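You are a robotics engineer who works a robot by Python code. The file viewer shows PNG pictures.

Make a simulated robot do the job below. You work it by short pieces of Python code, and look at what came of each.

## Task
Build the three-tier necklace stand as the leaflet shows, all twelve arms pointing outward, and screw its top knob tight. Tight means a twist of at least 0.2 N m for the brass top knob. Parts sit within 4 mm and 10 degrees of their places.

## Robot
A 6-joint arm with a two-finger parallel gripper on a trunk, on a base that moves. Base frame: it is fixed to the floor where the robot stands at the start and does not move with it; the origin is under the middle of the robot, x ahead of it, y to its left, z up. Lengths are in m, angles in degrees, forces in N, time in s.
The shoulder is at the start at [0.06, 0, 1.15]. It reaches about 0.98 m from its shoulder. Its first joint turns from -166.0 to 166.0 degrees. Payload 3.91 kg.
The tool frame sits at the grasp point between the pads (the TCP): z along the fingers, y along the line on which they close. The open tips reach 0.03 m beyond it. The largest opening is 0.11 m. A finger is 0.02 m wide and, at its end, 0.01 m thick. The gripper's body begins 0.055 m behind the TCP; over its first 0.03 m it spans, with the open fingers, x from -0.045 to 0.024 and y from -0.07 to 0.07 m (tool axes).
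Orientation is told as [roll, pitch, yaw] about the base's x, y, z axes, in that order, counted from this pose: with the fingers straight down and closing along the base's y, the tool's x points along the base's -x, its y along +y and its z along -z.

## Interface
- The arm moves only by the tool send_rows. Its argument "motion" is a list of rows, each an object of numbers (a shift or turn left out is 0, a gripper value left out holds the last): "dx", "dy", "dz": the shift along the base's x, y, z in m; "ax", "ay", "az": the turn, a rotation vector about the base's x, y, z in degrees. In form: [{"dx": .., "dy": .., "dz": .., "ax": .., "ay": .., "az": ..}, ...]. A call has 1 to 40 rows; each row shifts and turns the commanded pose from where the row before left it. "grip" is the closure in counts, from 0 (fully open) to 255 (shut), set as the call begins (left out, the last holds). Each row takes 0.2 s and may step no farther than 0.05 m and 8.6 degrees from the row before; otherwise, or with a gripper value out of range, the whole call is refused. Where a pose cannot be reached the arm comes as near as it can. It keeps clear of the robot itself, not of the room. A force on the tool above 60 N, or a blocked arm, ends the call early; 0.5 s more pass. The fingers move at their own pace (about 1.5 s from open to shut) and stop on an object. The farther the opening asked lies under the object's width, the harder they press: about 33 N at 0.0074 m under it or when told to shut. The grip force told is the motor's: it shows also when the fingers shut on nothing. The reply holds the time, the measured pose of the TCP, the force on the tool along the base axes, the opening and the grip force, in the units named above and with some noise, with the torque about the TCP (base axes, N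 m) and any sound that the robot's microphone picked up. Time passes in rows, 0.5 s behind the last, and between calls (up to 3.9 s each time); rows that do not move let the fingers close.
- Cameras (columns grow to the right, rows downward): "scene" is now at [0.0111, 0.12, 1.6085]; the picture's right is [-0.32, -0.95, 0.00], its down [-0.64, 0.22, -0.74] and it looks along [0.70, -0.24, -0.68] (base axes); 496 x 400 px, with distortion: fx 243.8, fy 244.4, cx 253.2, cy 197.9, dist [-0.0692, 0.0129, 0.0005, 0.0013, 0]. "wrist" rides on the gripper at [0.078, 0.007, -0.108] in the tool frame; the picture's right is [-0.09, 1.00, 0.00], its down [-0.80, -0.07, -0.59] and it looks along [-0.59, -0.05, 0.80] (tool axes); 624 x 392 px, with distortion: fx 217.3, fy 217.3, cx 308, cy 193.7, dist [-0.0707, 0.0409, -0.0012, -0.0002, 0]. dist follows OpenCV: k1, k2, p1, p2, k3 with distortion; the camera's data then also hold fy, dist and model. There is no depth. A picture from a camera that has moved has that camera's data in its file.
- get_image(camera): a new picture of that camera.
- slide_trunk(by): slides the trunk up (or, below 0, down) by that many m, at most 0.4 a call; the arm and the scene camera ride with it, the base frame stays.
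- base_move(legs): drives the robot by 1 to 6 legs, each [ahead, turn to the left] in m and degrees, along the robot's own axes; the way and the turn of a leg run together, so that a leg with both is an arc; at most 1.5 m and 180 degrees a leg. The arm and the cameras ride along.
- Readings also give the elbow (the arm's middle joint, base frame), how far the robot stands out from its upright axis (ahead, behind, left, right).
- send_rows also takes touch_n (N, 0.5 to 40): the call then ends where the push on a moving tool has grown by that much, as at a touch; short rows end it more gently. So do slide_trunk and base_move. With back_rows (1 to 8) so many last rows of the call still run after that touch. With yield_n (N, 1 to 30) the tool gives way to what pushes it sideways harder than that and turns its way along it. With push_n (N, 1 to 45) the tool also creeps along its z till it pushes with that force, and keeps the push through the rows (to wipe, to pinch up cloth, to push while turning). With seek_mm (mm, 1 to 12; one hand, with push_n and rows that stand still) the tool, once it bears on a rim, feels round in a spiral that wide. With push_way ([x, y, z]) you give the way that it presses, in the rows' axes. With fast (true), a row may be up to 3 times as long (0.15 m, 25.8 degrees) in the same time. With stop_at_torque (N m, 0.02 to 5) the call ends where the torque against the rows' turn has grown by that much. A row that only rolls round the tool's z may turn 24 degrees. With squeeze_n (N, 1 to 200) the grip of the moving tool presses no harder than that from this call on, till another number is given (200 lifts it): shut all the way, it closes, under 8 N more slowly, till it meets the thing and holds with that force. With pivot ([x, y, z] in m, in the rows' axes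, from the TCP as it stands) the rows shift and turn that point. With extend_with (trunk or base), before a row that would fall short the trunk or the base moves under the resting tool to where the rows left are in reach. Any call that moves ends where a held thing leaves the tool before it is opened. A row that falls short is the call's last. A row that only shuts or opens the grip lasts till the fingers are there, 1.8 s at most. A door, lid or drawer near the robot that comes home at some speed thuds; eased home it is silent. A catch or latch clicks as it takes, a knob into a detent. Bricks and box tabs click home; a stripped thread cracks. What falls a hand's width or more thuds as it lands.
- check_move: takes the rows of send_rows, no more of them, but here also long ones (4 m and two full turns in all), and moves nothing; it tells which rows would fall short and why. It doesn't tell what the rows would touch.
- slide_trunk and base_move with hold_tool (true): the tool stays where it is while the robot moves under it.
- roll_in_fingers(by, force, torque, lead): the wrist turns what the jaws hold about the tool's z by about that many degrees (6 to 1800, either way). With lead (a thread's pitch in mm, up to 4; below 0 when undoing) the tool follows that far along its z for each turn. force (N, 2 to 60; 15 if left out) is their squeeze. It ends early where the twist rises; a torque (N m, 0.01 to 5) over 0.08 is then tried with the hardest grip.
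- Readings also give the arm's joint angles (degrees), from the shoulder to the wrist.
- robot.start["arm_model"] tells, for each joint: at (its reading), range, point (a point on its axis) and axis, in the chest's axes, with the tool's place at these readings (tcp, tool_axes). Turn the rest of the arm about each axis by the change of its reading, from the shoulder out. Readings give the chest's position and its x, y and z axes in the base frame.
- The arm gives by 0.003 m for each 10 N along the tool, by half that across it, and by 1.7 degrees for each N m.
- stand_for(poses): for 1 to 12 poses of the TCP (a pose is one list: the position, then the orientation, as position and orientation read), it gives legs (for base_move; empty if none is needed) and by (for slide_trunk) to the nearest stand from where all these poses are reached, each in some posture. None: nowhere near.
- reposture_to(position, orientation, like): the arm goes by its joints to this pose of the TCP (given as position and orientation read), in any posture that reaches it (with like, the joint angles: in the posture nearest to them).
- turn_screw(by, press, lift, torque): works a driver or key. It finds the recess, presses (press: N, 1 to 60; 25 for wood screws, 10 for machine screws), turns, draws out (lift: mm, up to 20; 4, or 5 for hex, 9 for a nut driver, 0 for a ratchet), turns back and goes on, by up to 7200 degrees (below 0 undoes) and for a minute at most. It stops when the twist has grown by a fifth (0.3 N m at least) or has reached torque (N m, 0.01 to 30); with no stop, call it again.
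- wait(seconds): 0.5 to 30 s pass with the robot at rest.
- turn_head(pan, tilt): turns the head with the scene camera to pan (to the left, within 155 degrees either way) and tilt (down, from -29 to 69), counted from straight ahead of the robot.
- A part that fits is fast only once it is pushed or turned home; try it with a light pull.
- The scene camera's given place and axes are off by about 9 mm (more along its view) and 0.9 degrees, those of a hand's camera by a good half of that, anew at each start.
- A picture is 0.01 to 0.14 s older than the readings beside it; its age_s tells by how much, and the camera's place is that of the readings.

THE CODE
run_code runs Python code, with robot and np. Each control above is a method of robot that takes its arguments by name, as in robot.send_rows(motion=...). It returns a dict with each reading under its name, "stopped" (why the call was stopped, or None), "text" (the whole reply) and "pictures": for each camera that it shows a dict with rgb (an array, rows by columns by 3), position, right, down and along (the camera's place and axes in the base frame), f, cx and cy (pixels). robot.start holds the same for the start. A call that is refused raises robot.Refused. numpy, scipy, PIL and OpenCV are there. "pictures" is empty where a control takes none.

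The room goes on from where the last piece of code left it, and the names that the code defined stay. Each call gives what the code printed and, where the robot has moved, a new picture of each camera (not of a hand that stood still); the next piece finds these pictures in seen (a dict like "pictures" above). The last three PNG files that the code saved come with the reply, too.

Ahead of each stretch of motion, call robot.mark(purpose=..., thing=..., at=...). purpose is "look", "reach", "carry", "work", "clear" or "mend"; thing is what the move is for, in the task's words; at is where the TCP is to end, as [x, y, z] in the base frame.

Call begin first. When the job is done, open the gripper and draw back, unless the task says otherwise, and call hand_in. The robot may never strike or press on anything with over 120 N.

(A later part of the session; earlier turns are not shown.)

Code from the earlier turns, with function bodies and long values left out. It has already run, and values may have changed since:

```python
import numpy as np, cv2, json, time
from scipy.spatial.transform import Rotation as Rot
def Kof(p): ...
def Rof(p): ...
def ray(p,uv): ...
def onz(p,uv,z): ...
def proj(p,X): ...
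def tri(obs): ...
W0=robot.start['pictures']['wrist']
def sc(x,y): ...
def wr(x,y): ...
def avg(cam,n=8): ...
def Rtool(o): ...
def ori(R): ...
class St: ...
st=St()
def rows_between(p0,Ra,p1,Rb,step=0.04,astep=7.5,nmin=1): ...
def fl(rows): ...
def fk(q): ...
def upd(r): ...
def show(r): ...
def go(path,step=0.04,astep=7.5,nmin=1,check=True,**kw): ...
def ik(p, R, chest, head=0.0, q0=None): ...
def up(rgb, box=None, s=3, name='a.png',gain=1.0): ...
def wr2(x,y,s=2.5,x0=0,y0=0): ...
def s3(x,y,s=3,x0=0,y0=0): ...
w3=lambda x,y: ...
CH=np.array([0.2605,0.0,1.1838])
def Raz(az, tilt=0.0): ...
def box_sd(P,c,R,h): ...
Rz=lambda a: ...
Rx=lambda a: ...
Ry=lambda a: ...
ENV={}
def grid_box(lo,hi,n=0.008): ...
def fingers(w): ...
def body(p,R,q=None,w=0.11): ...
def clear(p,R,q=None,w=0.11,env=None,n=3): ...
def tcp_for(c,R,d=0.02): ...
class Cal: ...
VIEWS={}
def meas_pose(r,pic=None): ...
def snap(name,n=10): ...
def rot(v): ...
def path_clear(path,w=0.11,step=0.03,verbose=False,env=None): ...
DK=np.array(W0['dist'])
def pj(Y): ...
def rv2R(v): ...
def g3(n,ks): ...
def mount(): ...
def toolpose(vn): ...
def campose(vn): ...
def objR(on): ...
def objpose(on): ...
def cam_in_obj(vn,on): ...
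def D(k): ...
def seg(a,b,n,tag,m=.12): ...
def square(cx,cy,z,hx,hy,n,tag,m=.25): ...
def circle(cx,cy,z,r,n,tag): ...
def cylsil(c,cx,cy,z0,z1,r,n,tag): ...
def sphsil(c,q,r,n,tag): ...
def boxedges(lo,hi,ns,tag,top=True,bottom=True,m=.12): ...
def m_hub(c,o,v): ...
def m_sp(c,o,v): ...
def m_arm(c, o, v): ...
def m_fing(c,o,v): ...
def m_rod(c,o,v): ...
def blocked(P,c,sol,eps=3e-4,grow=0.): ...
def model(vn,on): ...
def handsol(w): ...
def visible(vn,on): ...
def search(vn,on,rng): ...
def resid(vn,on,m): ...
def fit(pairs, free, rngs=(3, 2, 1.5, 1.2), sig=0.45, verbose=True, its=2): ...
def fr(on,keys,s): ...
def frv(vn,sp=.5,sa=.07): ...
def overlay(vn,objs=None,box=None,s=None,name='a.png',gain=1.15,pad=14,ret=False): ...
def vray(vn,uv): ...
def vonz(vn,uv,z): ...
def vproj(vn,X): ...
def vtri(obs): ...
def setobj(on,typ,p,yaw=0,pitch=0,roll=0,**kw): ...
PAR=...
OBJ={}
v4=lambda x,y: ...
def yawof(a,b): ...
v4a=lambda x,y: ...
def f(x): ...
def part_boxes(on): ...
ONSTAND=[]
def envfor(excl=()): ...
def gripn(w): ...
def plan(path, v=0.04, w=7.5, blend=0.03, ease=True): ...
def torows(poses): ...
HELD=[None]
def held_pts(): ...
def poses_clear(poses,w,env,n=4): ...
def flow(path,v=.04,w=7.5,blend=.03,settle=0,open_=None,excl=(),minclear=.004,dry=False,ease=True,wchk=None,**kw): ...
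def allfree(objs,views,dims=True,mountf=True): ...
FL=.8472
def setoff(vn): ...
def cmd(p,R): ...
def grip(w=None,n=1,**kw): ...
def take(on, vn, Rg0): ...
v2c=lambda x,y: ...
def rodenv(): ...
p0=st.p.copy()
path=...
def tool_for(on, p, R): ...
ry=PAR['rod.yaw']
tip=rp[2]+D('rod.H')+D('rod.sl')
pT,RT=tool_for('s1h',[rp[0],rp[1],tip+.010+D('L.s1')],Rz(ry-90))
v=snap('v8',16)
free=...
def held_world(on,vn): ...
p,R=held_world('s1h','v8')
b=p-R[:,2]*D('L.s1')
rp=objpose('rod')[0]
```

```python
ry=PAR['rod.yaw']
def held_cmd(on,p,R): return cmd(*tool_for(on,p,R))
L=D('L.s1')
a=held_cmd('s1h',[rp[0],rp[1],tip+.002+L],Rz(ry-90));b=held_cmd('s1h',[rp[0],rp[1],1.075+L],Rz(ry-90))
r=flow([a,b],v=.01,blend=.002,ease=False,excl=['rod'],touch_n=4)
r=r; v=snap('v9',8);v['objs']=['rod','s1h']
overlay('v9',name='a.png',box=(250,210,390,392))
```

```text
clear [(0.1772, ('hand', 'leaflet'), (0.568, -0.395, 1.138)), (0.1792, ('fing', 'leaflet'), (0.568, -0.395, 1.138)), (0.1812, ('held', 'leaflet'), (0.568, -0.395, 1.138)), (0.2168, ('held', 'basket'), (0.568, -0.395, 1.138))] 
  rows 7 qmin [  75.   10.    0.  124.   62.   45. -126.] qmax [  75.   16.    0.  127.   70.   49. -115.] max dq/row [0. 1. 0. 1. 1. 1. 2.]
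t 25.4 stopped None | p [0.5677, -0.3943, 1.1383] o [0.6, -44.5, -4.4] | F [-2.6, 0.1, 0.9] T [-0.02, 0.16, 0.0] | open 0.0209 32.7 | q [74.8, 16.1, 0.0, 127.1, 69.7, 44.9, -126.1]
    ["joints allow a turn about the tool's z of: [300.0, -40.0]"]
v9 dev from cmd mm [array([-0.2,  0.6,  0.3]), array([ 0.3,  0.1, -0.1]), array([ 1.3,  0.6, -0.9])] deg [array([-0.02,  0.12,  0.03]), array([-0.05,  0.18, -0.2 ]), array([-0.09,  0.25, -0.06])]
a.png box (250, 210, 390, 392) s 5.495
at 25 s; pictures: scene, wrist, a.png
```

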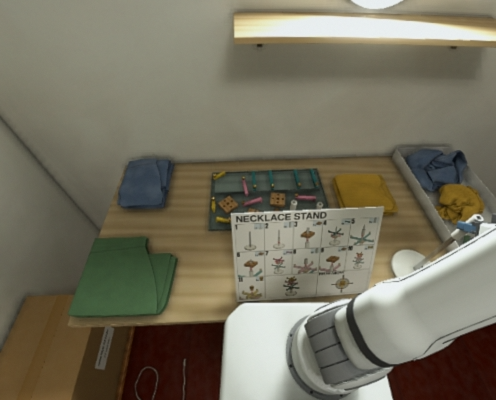

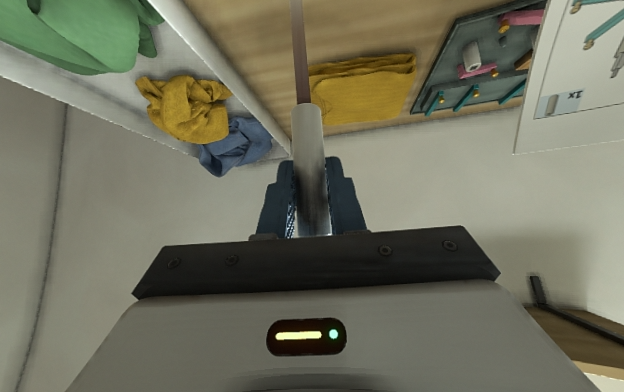

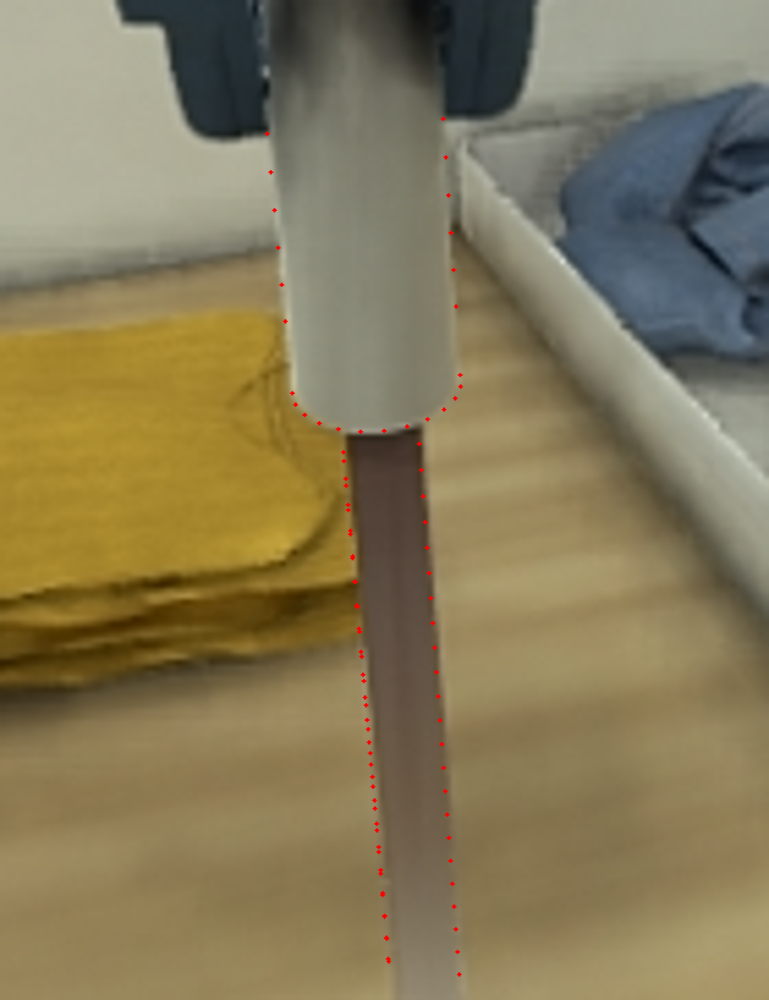

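```python
p=st.p.copy()
r=flow([(p+np.array([-.0013,0,-.008]),st.R),(p+np.array([-.0013,0,-.07]),st.R)],v=.012,blend=.002,ease=False,excl=['rod'],touch_n=4,settle=3)
v=snap('v10',8);v['objs']=['rod','s1h']
overlay('v10',name='a.png',box=(250,210,390,392))
```

```text
clear [(0.1494, ('hand', 'leaflet'), (0.567, -0.395, 1.068)), (0.153, ('held', 'base'), (0.567, -0.395, 1.068)), (0.1581, ('held', 'floor'), (0.567, -0.395, 1.068)), (0.1659, ('fing', 'leaflet'), (0.567, -0.395, 1.068))] 
  rows 6 qmin [  75.   17.    0.  127.   70.   42. -142.] qmax [  75.   25.    0.  129.   81.   45. -128.] max dq/row [0. 2. 0. 1. 2. 1. 3.]
t 28.9 stopped None | p [0.5678, -0.3945, 1.0677] o [0.6, -44.7, -4.6] | F [0.1, -0.3, -0.8] T [-0.02, -0.02, 0.0] | open 0.0209 32.9 | q [74.9, 25.1, 0.0, 129.2, 81.0, 42.3, -141.7]
    ['mean force: [-0.07, -0.53, -0.31]', "joints allow a turn about the tool's z of: [310.0, -30.0]"]
v10 dev from cmd mm [array([ 1.2,  0.4, -0.3]), array([ 1.1,  1. , -0.8]), array([ 1.3,  0.3, -0.6])] deg [array([-0.04, -0.08, -0.17]), array([ 0.05,  0.03, -0.16]), array([-0.  ,  0.08, -0.08])]
a.png box (250, 210, 390, 392) s 5.495
at 29 s; pictures: scene, wrist, a.png
```

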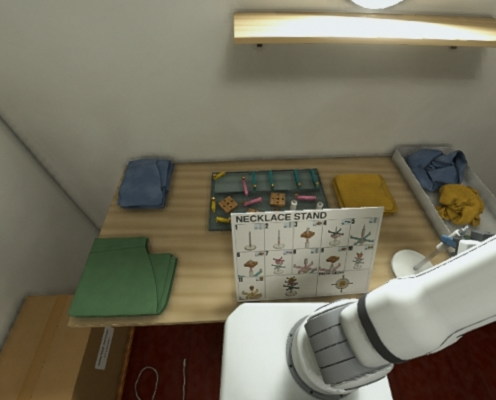

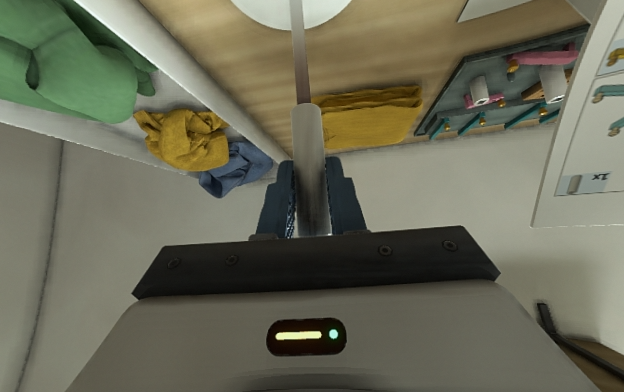

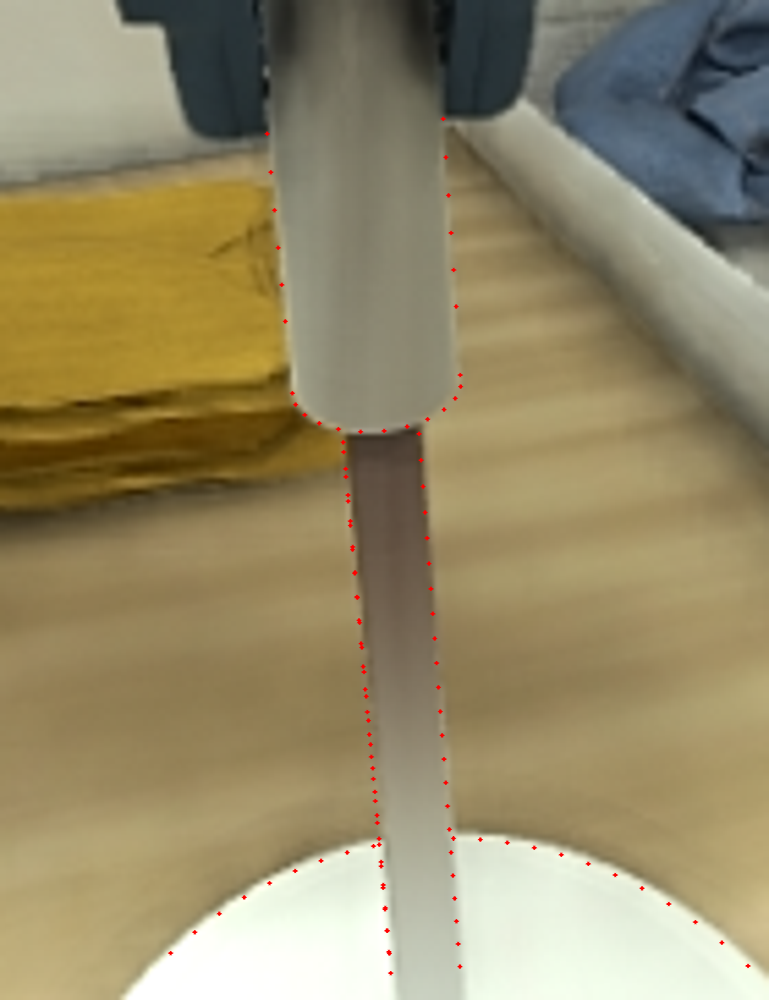

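```python
p=st.p.copy()
r=flow([(p+np.array([0,0,-.143]),st.R),(p+np.array([0,0,-.156]),st.R)],v=.006,blend=0,ease=False,excl=['rod','base','floor'],touch_n=3)
v=snap('v11',10);v['objs']=['rod','s1h']
pw,Rw=held_world('s1h','v11');print('top',pw,'bottom',pw-Rw[:,2]*L)
overlay('v11',name='a.png',box=(180,210,460,392),gain=.9)
```

```text
clear [(0.1032, ('hand', 'basket'), (0.567, -0.395, 0.912)), (0.1105, ('hand', 'leaflet'), (0.567, -0.395, 0.912)), (0.1364, ('fing', 'basket'), (0.567, -0.395, 0.921)), (0.1503, ('flange', 'basket'), (0.567, -0.395, 0.912))] 
  rows 26 qmin [  75.   25.    0.  126.   81.   42. -171.] qmax [  75.   48.    0.  129.  102.   43. -142.] max dq/row [0. 1. 0. 0. 1. 0. 1.]
t 32.8 stopped stopped in row 14: the force on the tool changed by as much as was asked; the commanded pose now lies on the row's line, as far along as the tool got | p [0.5671, -0.395, 0.9927] o [0.6, -44.7, -4.5] | F [-0.5, -0.2, 0.1] T [-0.03, 0.02, 0.03] | open 0.0209 33.3 | q [75.0, 35.9, 0.0, 128.9, 92.7, 41.8, -157.6]
    ["joints allow a turn about the tool's z of: [330.0, -10.0]", "stopped in row 14: the force on the tool changed by as much as was asked; the commanded pose now lies on the row's line, as far along as the tool got"]
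v11 dev from cmd mm [array([-0.1, -0.2, -0.1]), array([0.1, 0.3, 0.1]), array([ 0.8,  0.6, -2.2])] deg [array([ 0.02, -0.02,  0.01]), array([-0.02,  0.02, -0.01]), array([0.01, 0.21, 0.13])]
top [ 0.5794 -0.3951  1.0165] bottom [ 0.5794 -0.3951  0.9295]
a.png box (180, 210, 460, 392) s 5.357
at 33 s; pictures: scene, wrist, a.png
```

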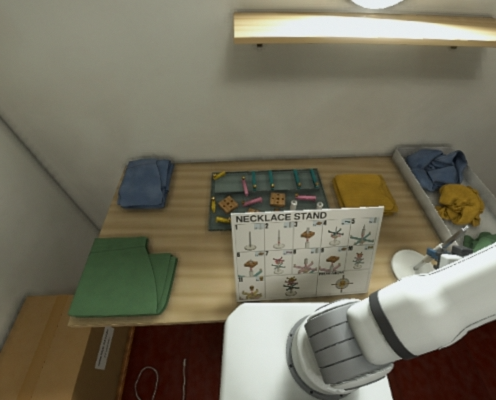

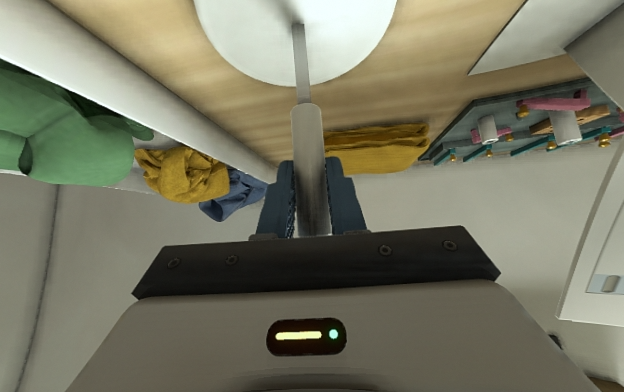

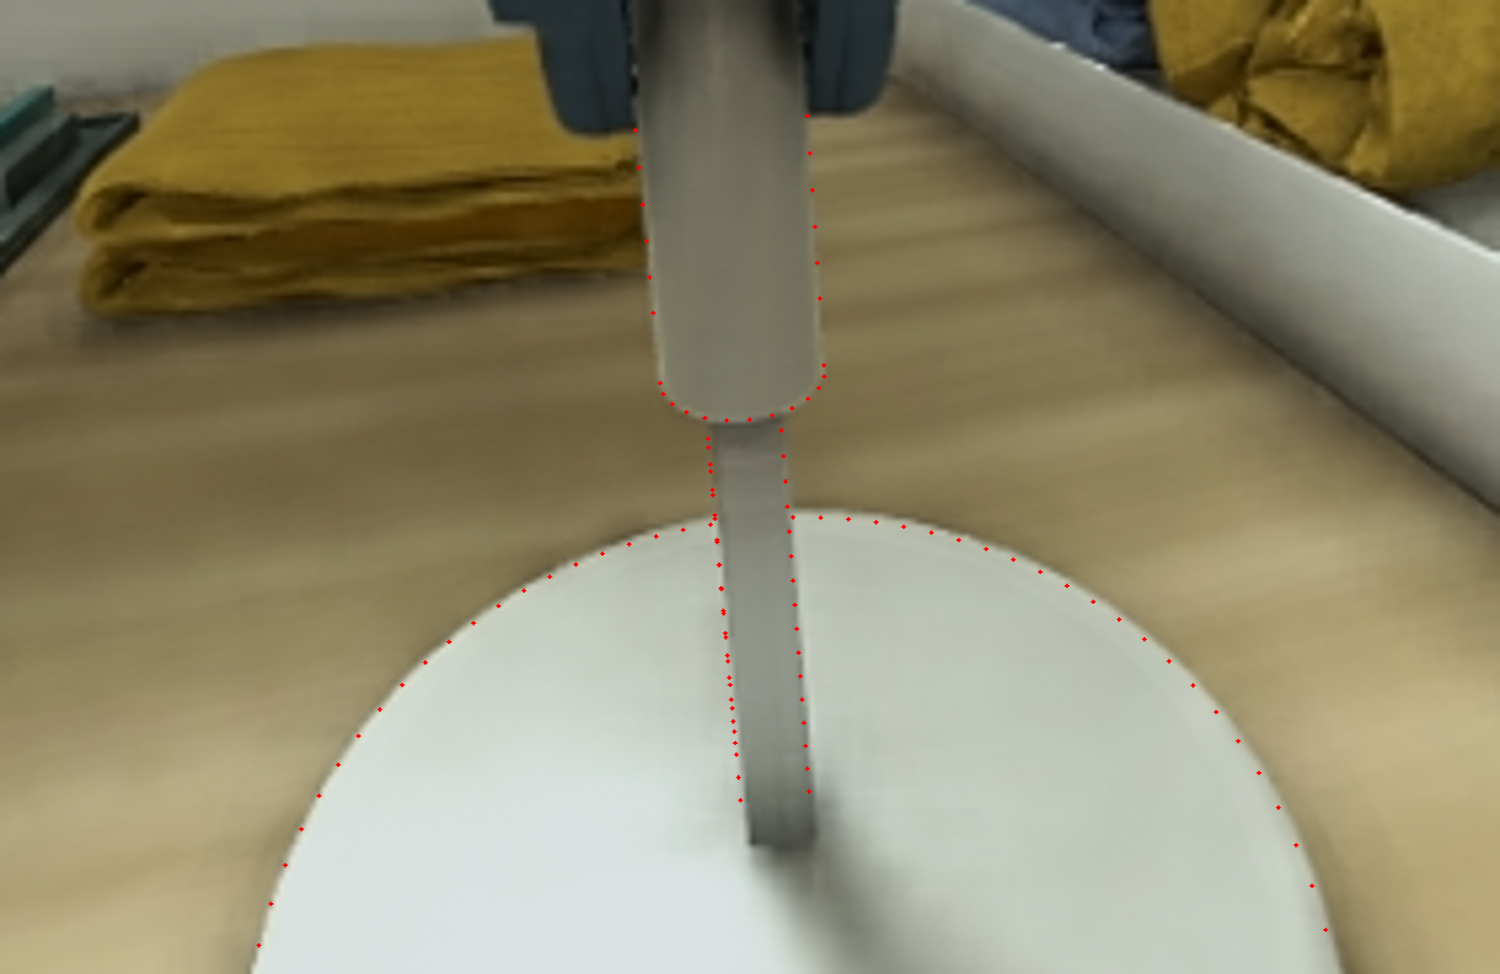

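```python
st.p=np.array([p[0],p[1],0.9925+.0004]);st.R=b[1];VIEWS['v11']['cmd_p']=st.p.copy();VIEWS['v11']['cmd_R']=st.R.copy()
def flow(path,v=.04,w=7.5,blend=.03,settle=0,open_=None,excl=(),minclear=.004,dry=False,ease=True,wchk=None,**kw):
    poses=plan(path,v,w,blend,ease)
    if minclear is not None:
        c,qs=poses_clear(poses,wchk or open_ or st.last['opening'],envfor(excl))
        if dry: return
        assert c>=minclear,'clearance'
    rows=torows(poses)+[dict(dx=0.)]*settle
    t=robot.check_move(motion=rows)['text']
    if 'would fall short' in t: raise Exception(t)
    if open_ is not None: kw['grip']=gripn(open_)
    r=robot.send_rows(motion=rows,**kw);upd(r);show(r)
    if r['stopped'] is None: st.p,st.R=poses[-1]
    else:
        ps,Rs=meas_pose(r);m=.6*ps[0]+.4*ps[1]-st.dp
        if "on the row's line" in r['stopped']:
            best=None;prev=(st.p,st.R)
            for p1,R1 in poses:
                d=p1-prev[0];t=np.clip(np.dot(m-prev[0],d)/max(np.dot(d,d),1e-12),0,1);x=prev[0]+t*d
                if best is None or np.linalg.norm(x-m)<best[0]: best=(np.linalg.norm(x-m),x,Rot.from_rotvec(Rot.from_matrix(R1@prev[1].T).as_rotvec()*t).as_matrix()@prev[1])
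                prev=(p1,R1)
            st.p,st.R=best[1],best[2]
        else: st.p=m;st.R=st.dR.T@Rot.from_matrix(np.array(Rs)).mean().as_matrix()
    return r
def show(r):
    print('t',r.get('t'),'| p',r['position'],'o',r['orientation'],'| F',r['ft_force'],'T',r['torque'],'| open',r['opening'],r['gripper_force'],'| q',r['joint angles'])
    ex=[l for l in r['text'].split('\n') if l.split(':')[0] not in ('t','position','orientation','ft_force','torque','opening','gripper_force','joint angles','elbow','trunk travel left (down, up)','robot x, y, heading','stands out','chest position','chest axes','head pan, tilt',"joints allow a turn about the tool's z of")]
    if ex: print('   ',ex)
    if abs(r['chest position'][2]-CH[2])>.004: print('   !!! chest',r['chest position'])
free={**fr('rod','x y yaw',3),**fr('rod','z R',2),**frv('v11',.5),**frv('v10',.4),**frv('v8',.4),**frv('v7',.4)}
fit([(vn,'rod') for vn in ('v7','v8','v10','v11')],free,rngs=(2,1.5,1.2))
print('foot',vonz('v11',wr2(783,846,5.357,180,210),.857),vonz('v11',wr2(783,846,5.357,180,210),.854))
p=st.p.copy()
r=flow([(p+np.array([0,0,-.066]),st.R),(p+np.array([0,0,-.080]),st.R)],v=.005,blend=0,ease=False,excl=['rod','base','floor'],touch_n=6)
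v=snap('v12',10);v['objs']=['rod','s1h']
pw,Rw=held_world('s1h','v12');print('top',pw,'bottom',pw-Rw[:,2]*L)
overlay('v12',name='a.png',box=(180,210,460,392),gain=.9)
```

```text
rod x=580.63(0.46) y=-395.06(0.24) yaw=-4.13(0.42) z=853.28(0.57) R=74.62(0.30)
  v11 x=-0.39(0.42) y=0.18(0.26) z=-0.11(0.39) a=0.02(0.05) b=0.04(0.07) c=-0.00(0.07)
  v10 x=-0.32(0.35) y=0.09(0.25) z=-0.34(0.35) a=0.03(0.05) b=0.05(0.06) c=0.00(0.07)
  v8 x=0.25(0.37) y=0.14(0.26) z=0.37(0.36) a=0.01(0.06) b=-0.01(0.07) c=0.00(0.07)
  v7 x=0.33(0.37) y=-0.33(0.37) z=0.00(0.40) a=-0.02(0.07) b=-0.02(0.07) c=-0.02(0.07)
  stat {'v7:rod': (66, 0.25), 'v8:rod': (55, 0.24), 'v10:rod': (82, 0.2), 'v11:rod': (90, 0.17)}
foot [ 0.5749 -0.3948  0.857 ] [ 0.5777 -0.3951  0.854 ]
clear [(0.1033, ('hand', 'basket'), (0.567, -0.395, 0.913)), (0.1106, ('hand', 'leaflet'), (0.567, -0.395, 0.913)), (0.1364, ('fing', 'basket'), (0.567, -0.395, 0.923)), (0.1507, ('flange', 'basket'), (0.567, -0.395, 0.913))] 
  rows 16 qmin [  75.   36.    0.  126.   93.   42. -171.] qmax [  75.   48.    0.  129.  102.   43. -158.] max dq/row [0. 1. 0. 0. 1. 0. 1.]
t 36.5 | p [0.5662, -0.3943, 0.9216] o [0.6, -44.7, -4.4] | F [0.2, 0.3, 1.4] T [0.02, -0.03, 0.0] | open 0.0209 33.1 | q [74.9, 46.7, 0.0, 126.4, 101.9, 42.9, -170.0]
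    ["stopped in row 16: the force on the tool changed by as much as was asked; the commanded pose now lies on the row's line, as far along as the tool got"]
v12 dev from cmd mm [array([-0.4,  0.6, -0.6]), array([1.6, 0.3, 0.1]), array([ 2. ,  0.7, -0.6])] deg [array([-0.04, -0.08,  0.03]), array([-0.19, -0.1 , -0.01]), array([-0.14, -0.02, -0.1 ])]
top [ 0.5793 -0.3948  0.9462] bottom [ 0.5795 -0.3949  0.8592]
a.png box (180, 210, 460, 392) s 5.357
at 37 s; pictures: scene, wrist, a.png
```

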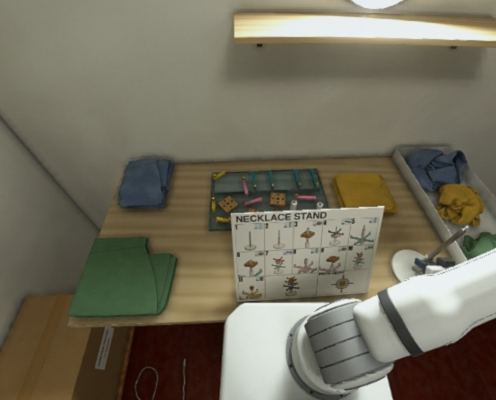

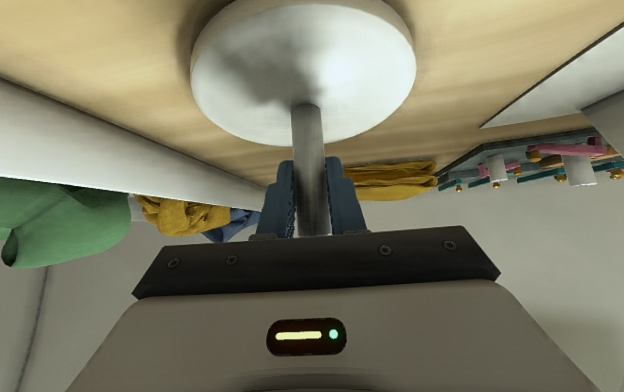

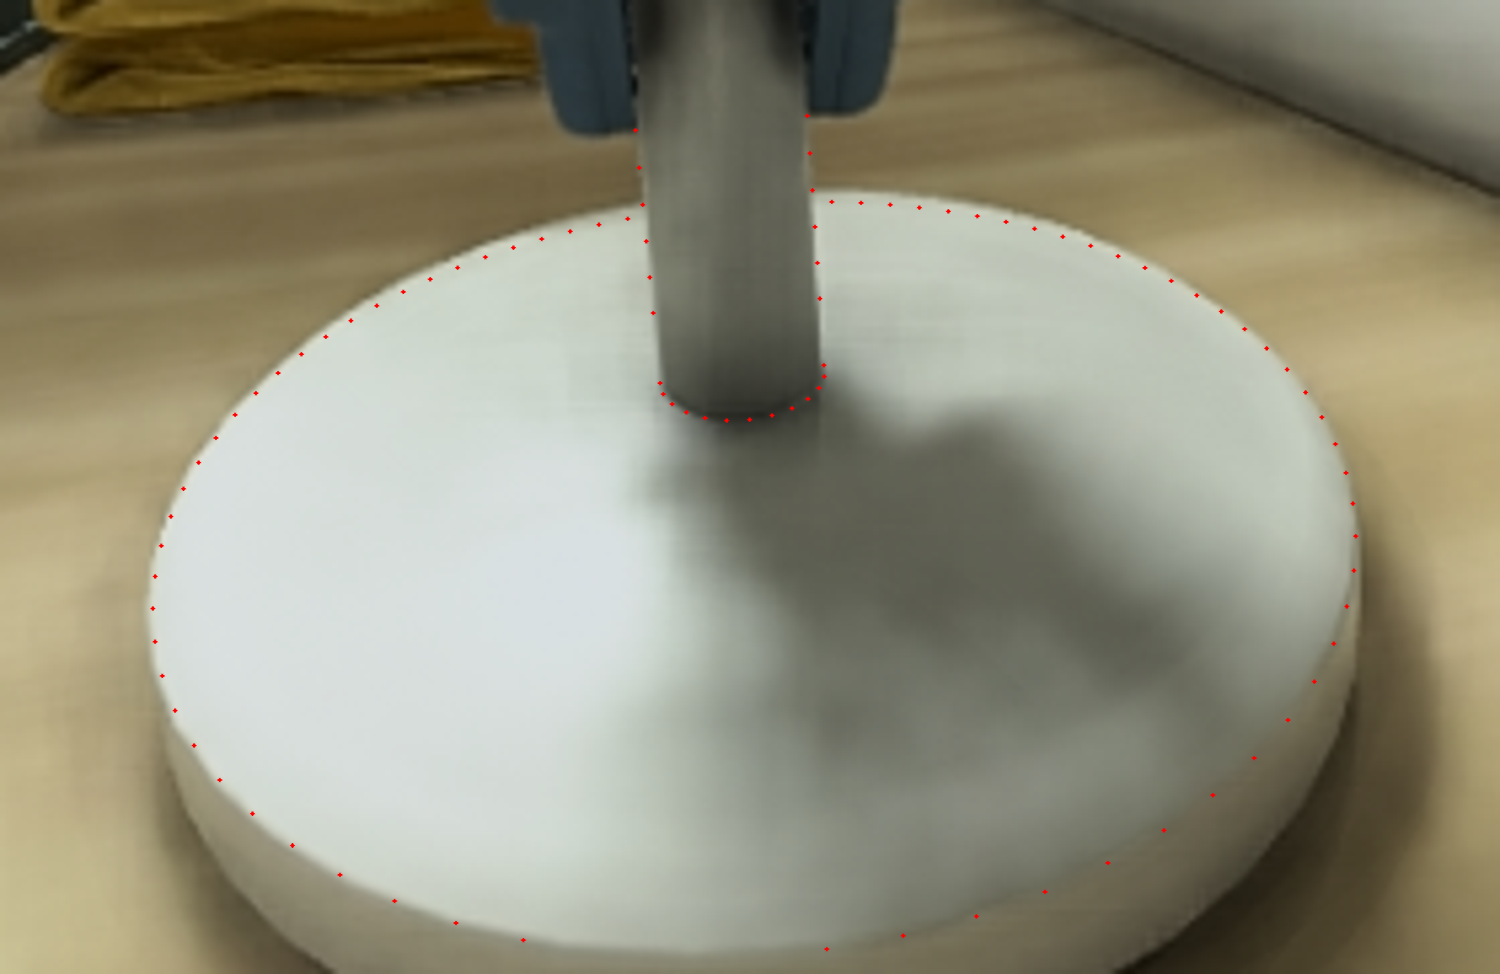

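```python
BASEZ=.859
def place(on,p,yaw,pitch=0):
    kw={k:v for k,v in OBJ[on].items() if k not in('type','hand')}
    setobj(on+'s',OBJ[on]['type'],p,yaw,pitch,0,**kw);ONSTAND.append(on+'s');HELD[0]=None
ENV['ycloth']=(np.array([0.93,-0.29,0.862]),Rz(3.7),np.array([0.11,0.105,0.02]))
# tray rim
c0=np.array([0.7342,0.3189]);c1=np.array([0.771,-0.1556])
for nme,(a,b_) in dict(tFL=(128,938),tFR=(1102,750),tBL=(246,381),tBR=(955,287)).items(): print(nme,vonz('v3',w3(a,b_),.852))
print(vtri([('v3',w3(955,287)),('v4',v4(1245,340))]),vtri([('v3',w3(128,938)),('v4',v4(257,293))]))
def hub_grasp(on,az,tilt,back,zc=.002):
    p,R=objpose(on);Rg=Raz(az,tilt);f=Rz(az)[:,0];t=np.radians(tilt)
    z=FL+zc+.03*np.cos(t)+.01*np.sin(t);zm=FL+.010
    pg=p-f*back;pg[2]=z;pg=pg-f*(z-zm)*np.tan(t);return pg,Rg
for on in ('hA','hB','hC'):
    for k in range(4):
        az=(PAR[on+'.yaw']+90*k+180)%360-180
        pg,Rg=hub_grasp(on,az,34,.012)
        rad=np.degrees(np.arctan2(pg[1],pg[0]-.32));d=(az-rad+180)%360-180
        q,e,o=clear(pg,Rg,[-rad,50,0,100,40*np.sign(d),50,-d-30*np.sign(d)],.072,envfor([on,'floor']))
        print(on,round(az),q.round(0),round(e,3),o)
```

```text
tFL [0.7369 0.3189 0.852 ]
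tFR [ 0.7692 -0.1542  0.852 ]
tBL [1.0328 0.3397 0.852 ]
tBR [ 1.0604 -0.135   0.852 ]
(array([ 1.0569, -0.1335,  0.8571]), [array([ 0., -0.]), array([-0.1,  0. ])]) (array([0.7372, 0.3177, 0.8543]), [array([-0. ,  0.2]), array([ 0.2, -0.2])])
hA -6 [-10.  50.   0. 122.  19. -26.  -5.] 0.0 [(-0.0059, 'fing', 's2_0'), (0.0015, 'cam', 'strut'), (0.0101, 'hand', 's2_0')]
hA 84 [   9.   57.    0.   97.   56.   43. -141.] 0.0 [(-0.007, 'fing', 's2_0'), (-0.0043, 'fing', 'ridge'), (0.005, 'hand', 's2_0')]
hA 174 [  -3.   73.    0.   58.    5.   83. -173.] 0.0 [(0.0031, 'fing', 'ridge'), (0.0058, 'fing', 'T2_2'), (0.0074, 'fing', 'T2_0')]
hA -96 [-19.  62.   0.  85. -38.  55. 143.] 0.0 [(-0.0081, 'fing', 'ridge'), (-0.0044, 'fing', 'T2_0'), (-0.0015, 'fing', 'T2_2')]
hB -21 [ -31.   49.    0.  126. -121.   31.  173.] 0.0 [(-0.0385, 'fore', 'leaflet'), (-0.0134, 'hand', 'strut'), (0.0015, 'wrist', 'leaflet')]
hB 69 [  -3.   50.    0.  122.  102.   31. -166.] 0.0 [(0.0076, 'hand', 'strut'), (0.0104, 'cam', 'strut'), (0.0164, 'fore', 'strut')]
hB 159 [ -10.   63.    0.   83.   18.   66. -161.] 0.0 [(0.002, 'fing', 'P2_2'), (0.0056, 'fing', 'P2_3'), (0.0082, 'cam', 'T2_2')]
hB -111 [-29.  61.   0.  87. -24.  61. 157.] 0.0 [(0.003, 'fing', 'P2_0'), (0.0145, 'fing', 'P2_2'), (0.0186, 'fing', 'P2_3')]
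hC 42 [-21.  52.   0. 116. -31. -23.  11.] 0.0 [(-0.0021, 'fing', 'P2_2'), (0.0017, 'fing', 'P2_3'), (0.0068, 'fing', 'P2_0')]
hC 132 [ -14.   66.    0.   76.   34.   61. -141.] 0.0 [(0.0011, 'fing', 'ridge'), (0.0027, 'fing', 'P2_2'), (0.0077, 'fing', 'P2_3')]
hC -138 [-29.  78.   0.  47.  -7.  89. 169.] 0.0 [(0.001, 'fing', 'Y2_0'), (0.0022, 'fing', 'ridge'), (0.0088, 'fing', 'Y2_1')]
hC -48 [-40.  59.   0.  94. -57.  42. 136.] 0.0 [(0.0003, 'fing', 'Y2_2'), (0.0027, 'fing', 'Y2_3'), (0.0083, 'fing', 'Y3_2')]
at 37 s; pictures: none, as the robot has not moved
```

```python
tm,M=mount()
def tool_plane(uv,axis,val):
    n=cv2.undistortPointsIter(np.array([[uv]],float),Kof(W0),DK,None,None,(3,100,1e-9))[0,0];d=M@np.array([n[0],n[1],1.]);return tm+d*(val-tm[axis])/d[axis]
for xy in ((610,675),(510,540),(420,515),(300,375),(80,125)): print('L',(tool_plane(wr2(*xy,8,145,155),0,.01)*1e3).round(1))
for xy in ((265,680),(360,520),(440,492),(530,345),(708,100)): print('R',(tool_plane(wr2(*xy,8,370,140),0,.01)*1e3).round(1))
v5=lambda x,y:wr2(x,y,4.1,130,150)
print('ridge top FL',vonz('v3',w3(226,566),.865),'FR',vtri([('v3',w3(985,455)),('v4',v4(1145,500))]),vonz('v4',v4(1143,503),.865),vonz('v4',v4(1135,523),FL))
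print('ridge edge v4',vonz('v4',v4(880,355),.865),vonz('v4',v4(870,372),FL),vonz('v4',v4(560,160),.865))
print('ridge edge v5',vonz('v5',v5(1300,600),.865),vonz('v5',v5(1240,660),FL),vonz('v5',v5(1100,445),.865))
print('ridge back',vonz('v3',w3(760,345),.865),vonz('v3',w3(340,408),.865))
print('strut foot',vonz('v5',v5(408,397),.846),vonz('v5',v5(10,428),.846),vonz('v4',v4(250,650),.846),vonz('v3',w3(1075,965),.846))
o,d=vray('v5',v5(260,65));print('strut up',o+d*(0.15-o[1])/d[1])
print('plate',vonz('v5',v5(480,337),.846),vonz('v4',v4(200,507),.846))
up(rot(VIEWS['v4']),(280,220,460,320),8,'a.png',1.6)
up(rot(VIEWS['v4']),(130,200,260,320),8,'b.png',1.6)
```

```text
L [10.  64.3 26.3]
L [10.  63.9  3.6]
L [10.  68.8 -0.8]
L [ 10.   69.  -18.3]
L [ 10.   69.5 -41.7]
R [ 10.  -64.4  29. ]
R [ 10.  -63.8   3.5]
R [ 10.  -69.2   0.5]
R [ 10.  -68.5 -17.2]
R [ 10.  -69.5 -39.6]
ridge top FL [0.9046 0.313  0.865 ] FR (array([ 0.9177, -0.1183,  0.898 ]), [array([-0.4,  0.6]), array([ 1.4, -0.4])]) [ 0.937  -0.1223  0.865 ] [ 0.9367 -0.1244  0.8472]
ridge edge v4 [0.927  0.0082 0.865 ] [0.9253 0.0124 0.8472] [0.9154 0.2615 0.865 ]
ridge edge v5 [ 0.9348 -0.0685  0.865 ] [ 0.9263 -0.0624  0.8472] [0.9204 0.0054 0.865 ]
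ridge back [1.0198 0.0021 0.865 ] [0.9997 0.2665 0.865 ]
strut foot [0.6696 0.1242 0.846 ] [0.4991 0.1129 0.846 ] [0.667  0.1302 0.846 ] [ 0.6837 -0.1181  0.846 ]
strut up [0.6122 0.15   0.9908]
plate [0.6751 0.2035 0.846 ] [0.6726 0.2111 0.846 ]
at 37 s; pictures: a.png, b.png
```

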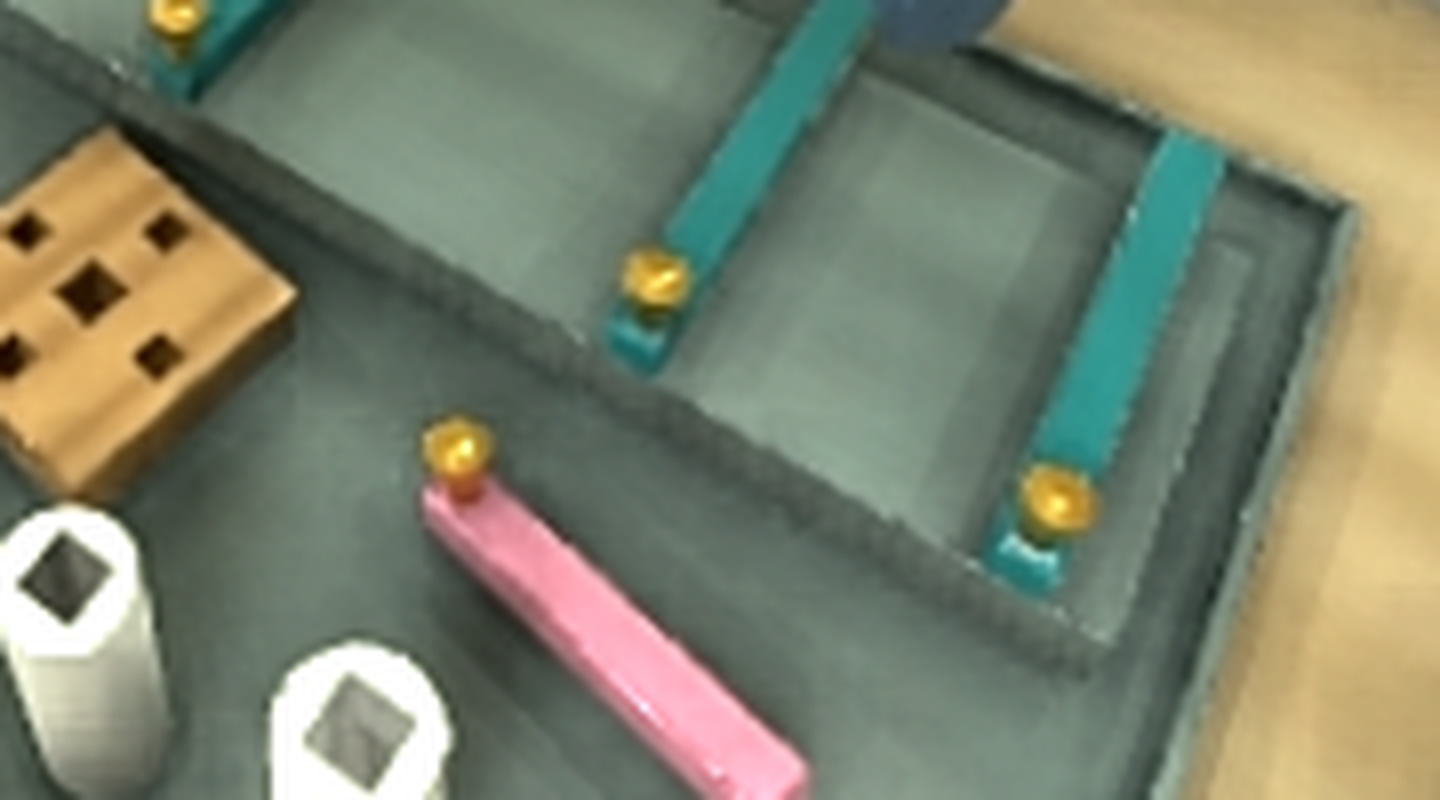

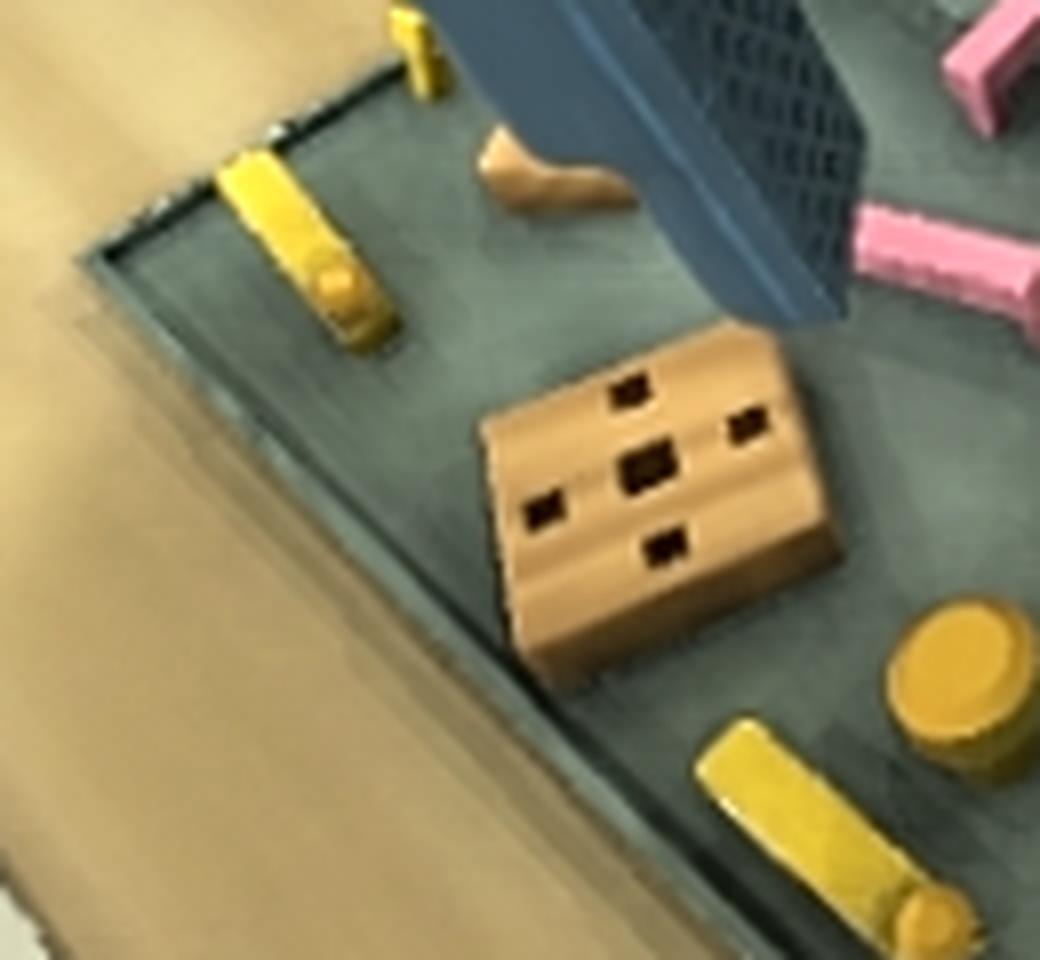

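```python
from functools import lru_cache
@lru_cache(None)
def _fing(w):
    o=[]
    for s in (1,-1):
        for (z0,z1,t) in ((0.004,0.03,.0102),(-.055,0.004,.0152)):
            G=grid_box((-.01,w/2,z0),(.01,w/2+t,z1),.003);G[:,1]*=s;o.append(G)
    return np.vstack(o)
def fingers(w): return _fing(round(w,4))
ENV['ridge']=(np.array([.9665,.097,FL+.009]),Rz(4.1),np.array([.0475,.22,.009]))
tc=np.array([.899,.093,.850]);Rt_=Rz(3.9)
for nme,o,h in (('rimF',(-.1455,0),(.002,.238)),('rimB',(.1455,0),(.002,.238)),('rimL',(0,.236),(.147,.002)),('rimR',(0,-.236),(.147,.002))):
    ENV[nme]=(tc+Rt_@np.array([*o,0]),Rt_,np.array([*h,.0065]))
ENV.pop('strut')
for nme,y,x in (('strutL',.135,.668),('strutR',-.12,.685)):
    ENV[nme]=(np.array([x-.036-.037,y,.846+.095-.014]),Rz(4.2)@Ry(-21),np.array([.04,.012,.10]))
ENV['plate']=(np.array([.585,.002,.846]),Rz(4.2),np.array([.106,.215,.003]))
def qguess(pg,az,tilt):
    rad=np.degrees(np.arctan2(pg[1],pg[0]-.32));d=(az-rad+180)%360-180
    return [-rad,50,0,100,tilt*np.sign(d),50,-d-tilt*np.sign(d)]
for on,az0 in (('hA',-90),('hB',90),('hB',-90),('hC',-90),('hC',-180),('hC',90)):
    az=PAR[on+'.yaw']+az0
    for tilt,back in ((33,.014),(37,.009),(42,.003)):
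        pg,Rg=hub_grasp(on,az,tilt,back)
        q,e,o=clear(pg,Rg,qguess(pg,az,tilt),.068,envfor([on,'floor']))
        print(on,round(az),tilt,q.round(0),round(e,3),o)
```

```text
hA -96 33 [-19.  61.   0.  86. -38.  54. 143.] 0.0 [(-0.003, 'fing', 'T2_2'), (-0.003, 'fing', 'ridge'), (-0.0022, 'fing', 'T2_3')]
hA -96 37 [-20.  63.   0.  84. -40.  58. 145.] 0.0 [(-0.0031, 'fing', 'T2_2'), (-0.0026, 'fing', 'T2_0'), (-0.0023, 'fing', 'ridge')]
hA -96 42 [-21.  65.   0.  82. -43.  62. 147.] 0.0 [(-0.0045, 'fing', 'T2_0'), (-0.0032, 'fing', 'T2_2'), (-0.0017, 'fing', 'ridge')]
hB 69 33 [  -3.   50.    0.  122.  102.   30. -165.] 0.0 [(-0.0018, 'fing', 'rimF'), (0.0186, 'fing', 'knob'), (0.0231, 'fore', 'leaflet')]
hB 69 37 [  -2.   51.    0.  122.  104.   35. -169.] 0.0 [(-0.0017, 'fing', 'rimF'), (0.0186, 'fore', 'leaflet'), (0.0197, 'fing', 'knob')]
hB 69 42 [  -1.   53.    0.  122.  106.   40. -172.] 0.0 [(-0.002, 'fing', 'rimF'), (0.0142, 'fore', 'leaflet'), (0.02, 'fing', 'knob')]
hB -111 33 [-29.  61.   0.  87. -24.  61. 157.] 0.0 [(0.0042, 'fing', 'rimF'), (0.0077, 'fing', 'P2_0'), (0.0134, 'fing', 'P2_2')]
hB -111 37 [-29.  62.   0.  85. -25.  65. 158.] 0.0 [(0.003, 'fing', 'rimF'), (0.007, 'fing', 'P2_0'), (0.0146, 'fing', 'P2_2')]
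hB -111 42 [-30.  65.   0.  83. -27.  70. 159.] 0.0 [(0.0014, 'fing', 'rimF'), (0.0073, 'fing', 'P2_0'), (0.0119, 'cam', 'Y2_0')]
hC -48 33 [-40.  58.   0.  94. -56.  41. 135.] 0.0 [(0.0056, 'fing', 'Y2_2'), (0.0082, 'fing', 'Y2_0'), (0.0082, 'fing', 'Y2_3')]
hC -48 37 [-41.  59.   0.  94. -60.  44. 139.] 0.0 [(0.0045, 'fing', 'Y2_2'), (0.0071, 'fing', 'Y2_3'), (0.0114, 'fing', 'Y2_0')]
hC -48 42 [-42.  61.   0.  93. -64.  48. 144.] 0.0 [(0.0052, 'fing', 'Y2_2'), (0.008, 'fing', 'Y2_3'), (0.0124, 'fing', 'Y3_2')]
hC -138 33 [-29.  78.   0.  47.  -7.  87. 169.] 0.0 [(0.0019, 'fing', 'Y2_0'), (0.0058, 'fing', 'ridge'), (0.011, 'fing', 'Y2_1')]
hC -138 37 [-29.  81.   0.  42.  -8.  93. 169.] 0.0 [(0.0034, 'fing', 'Y2_0'), (0.0059, 'fing', 'ridge'), (0.0109, 'fing', 'Y2_1')]
hC -138 42 [-29.  85.   0.  35.  -9. 101. 169.] 0.0 [(0.0023, 'upper', 'leaflet'), (0.0047, 'fing', 'Y2_0'), (0.0077, 'fing', 'ridge')]
hC 132 33 [ -14.   65.    0.   76.   33.   61. -141.] 0.0 [(0.0016, 'fing', 'P2_2'), (0.004, 'fing', 'ridge'), (0.0065, 'fing', 'P2_3')]
hC 132 37 [ -13.   67.    0.   74.   36.   64. -142.] 0.0 [(0.0034, 'fing', 'P2_2'), (0.0048, 'fing', 'ridge'), (0.0086, 'fing', 'P2_3')]
hC 132 42 [ -12.   69.    0.   72.   39.   69. -144.] 0.0 [(0.0022, 'cam', 'T1_0'), (0.0045, 'fing', 'ridge'), (0.0051, 'fing', 'P2_2')]
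at 37 s; pictures: none, as the robot has not moved
```

```python
def flow(path,v=.04,w=7.5,blend=.03,settle=0,open_=None,excl=(),minclear=.004,dry=False,ease=True,wchk=None,lead=0,**kw):
    poses=plan(path,v,w,blend,ease)
    if minclear is not None:
        c,qs=poses_clear(poses,wchk or open_ or st.last['opening'],envfor(excl))
        if dry: return
        assert c>=minclear,'clearance'
    rows=[dict(dx=0.)]*lead+torows(poses)+[dict(dx=0.)]*settle
    t=robot.check_move(motion=rows)['text']
    if 'would fall short' in t: raise Exception(t)
    if open_ is not None: kw['grip']=gripn(open_)
    r=robot.send_rows(motion=rows,**kw);upd(r);show(r)
    if r['stopped'] is None: st.p,st.R=poses[-1]
    else:
        ps,Rs=meas_pose(r);m=.6*ps[0]+.4*ps[1]-st.dp
        if "on the row's line" in r['stopped']:
            best=None;prev=(st.p,st.R)
            for p1,R1 in poses:
                d=p1-prev[0];t=np.clip(np.dot(m-prev[0],d)/max(np.dot(d,d),1e-12),0,1);x=prev[0]+t*d
                if best is None or np.linalg.norm(x-m)<best[0]: best=(np.linalg.norm(x-m),x,Rot.from_rotvec(Rot.from_matrix(R1@prev[1].T).as_rotvec()*t).as_matrix()@prev[1])
                prev=(p1,R1)
            st.p,st.R=best[1],best[2]
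        else: st.p=m;st.R=st.dR.T@Rot.from_matrix(np.array(Rs)).mean().as_matrix()
    return r
A=lambda *a:np.array(a,float)
PAR['rod.x']=580.2;PAR['rod.y']=-395.0;PAR['rod.yaw']=-4.0;rodenv()
place('s1',[.5802,-.395,BASEZ+D('L.s1')],-4)
path=[(A(.525,-.392,.975),Raz(-4,42)),(A(.53,-.35,1.19),Raz(-20,20)),(A(.68,-.10,1.21),Raz(-55,8)),(A(.80,.15,1.13),Raz(-95,10)),(A(.815,.205,1.03),Raz(-108,18))]
flow(path,open_=.068,blend=.07,dry=True,v=.045)
```

```text
clear [(0.0213, ('hand', 'rod'), (0.56, -0.394, 0.931)), (0.022, ('fing', 's1s_0'), (0.56, -0.394, 0.931)), (0.028, ('fing', 'rod'), (0.56, -0.394, 0.931)), (0.0422, ('fore', 'shelf'), (0.794, 0.14, 1.123))] 
  rows 23 qmin [ -27.   -7.    0.   94.  -15.   31. -168.] qmax [ 79.  45.   0. 134. 100.  59. 145.] max dq/row [ 9.  9.  0.  5. 18.  5. 25.]
at 37 s; pictures: none, as the robot has not moved
```

```python
robot.mark(purpose='clear',thing='long spacer',at=[.525,-.392,.975])
r=grip(.068)
robot.mark(purpose='reach',thing='first hub',at=[.802,.18,.88])
r=flow(path,blend=.07,v=.045,settle=2)
v=snap('v13',14);v['objs']=['hA','hB','s2','s3','P2','P3','P4','Y4','T1','T2','T3','T4']
overlay('v13',name='a.png',box=(100,180,480,392))
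```

```text
t 37.7 | p [0.568, -0.3949, 0.9214] o [0.5, -44.7, -4.4] | F [-0.4, 1.1, 1.2] T [0.01, -0.01, 0.02] | open 0.0689 0.2 | q [74.8, 46.8, 0.0, 126.4, 102.1, 42.8, -170.0]
    ['mean force: [-0.13, 0.08, 0.22]']
clear [(0.0213, ('hand', 'rod'), (0.56, -0.394, 0.931)), (0.0224, ('fing', 's1s_0'), (0.56, -0.394, 0.931)), (0.0284, ('fing', 'rod'), (0.56, -0.394, 0.931)), (0.0422, ('fore', 'shelf'), (0.794, 0.14, 1.123))] 
  rows 23 qmin [ -27.   -7.    0.   94.  -15.   31. -168.] qmax [ 79.  45.   0. 134. 100.  59. 145.] max dq/row [ 9.  9.  0.  5. 18.  5. 25.]
t 43.1 | p [0.8173, 0.2058, 1.0278] o [0.1, -18.1, -108.0] | F [0.2, 0.1, 0.3] T [-0.04, -0.02, 0.02] | open 0.0689 0.1 | q [-27.2, 41.3, 0.0, 93.8, -14.9, 58.7, 144.5]
    ['mean force: [0.05, 0.01, 0.09]']
v13 dev from cmd mm [array([ 2.3,  0.8, -2.2]), array([ 2.3, -0.2, -0.8]), array([ 1.1,  0.1, -1.2])] deg [array([-0.12, -0.06,  0.03]), array([-0.08, -0.1 ,  0.04]), array([-0.04, -0.04,  0.1 ])]
a.png box (100, 180, 480, 392) s 3.947
at 43 s; pictures: scene, wrist, a.png
```

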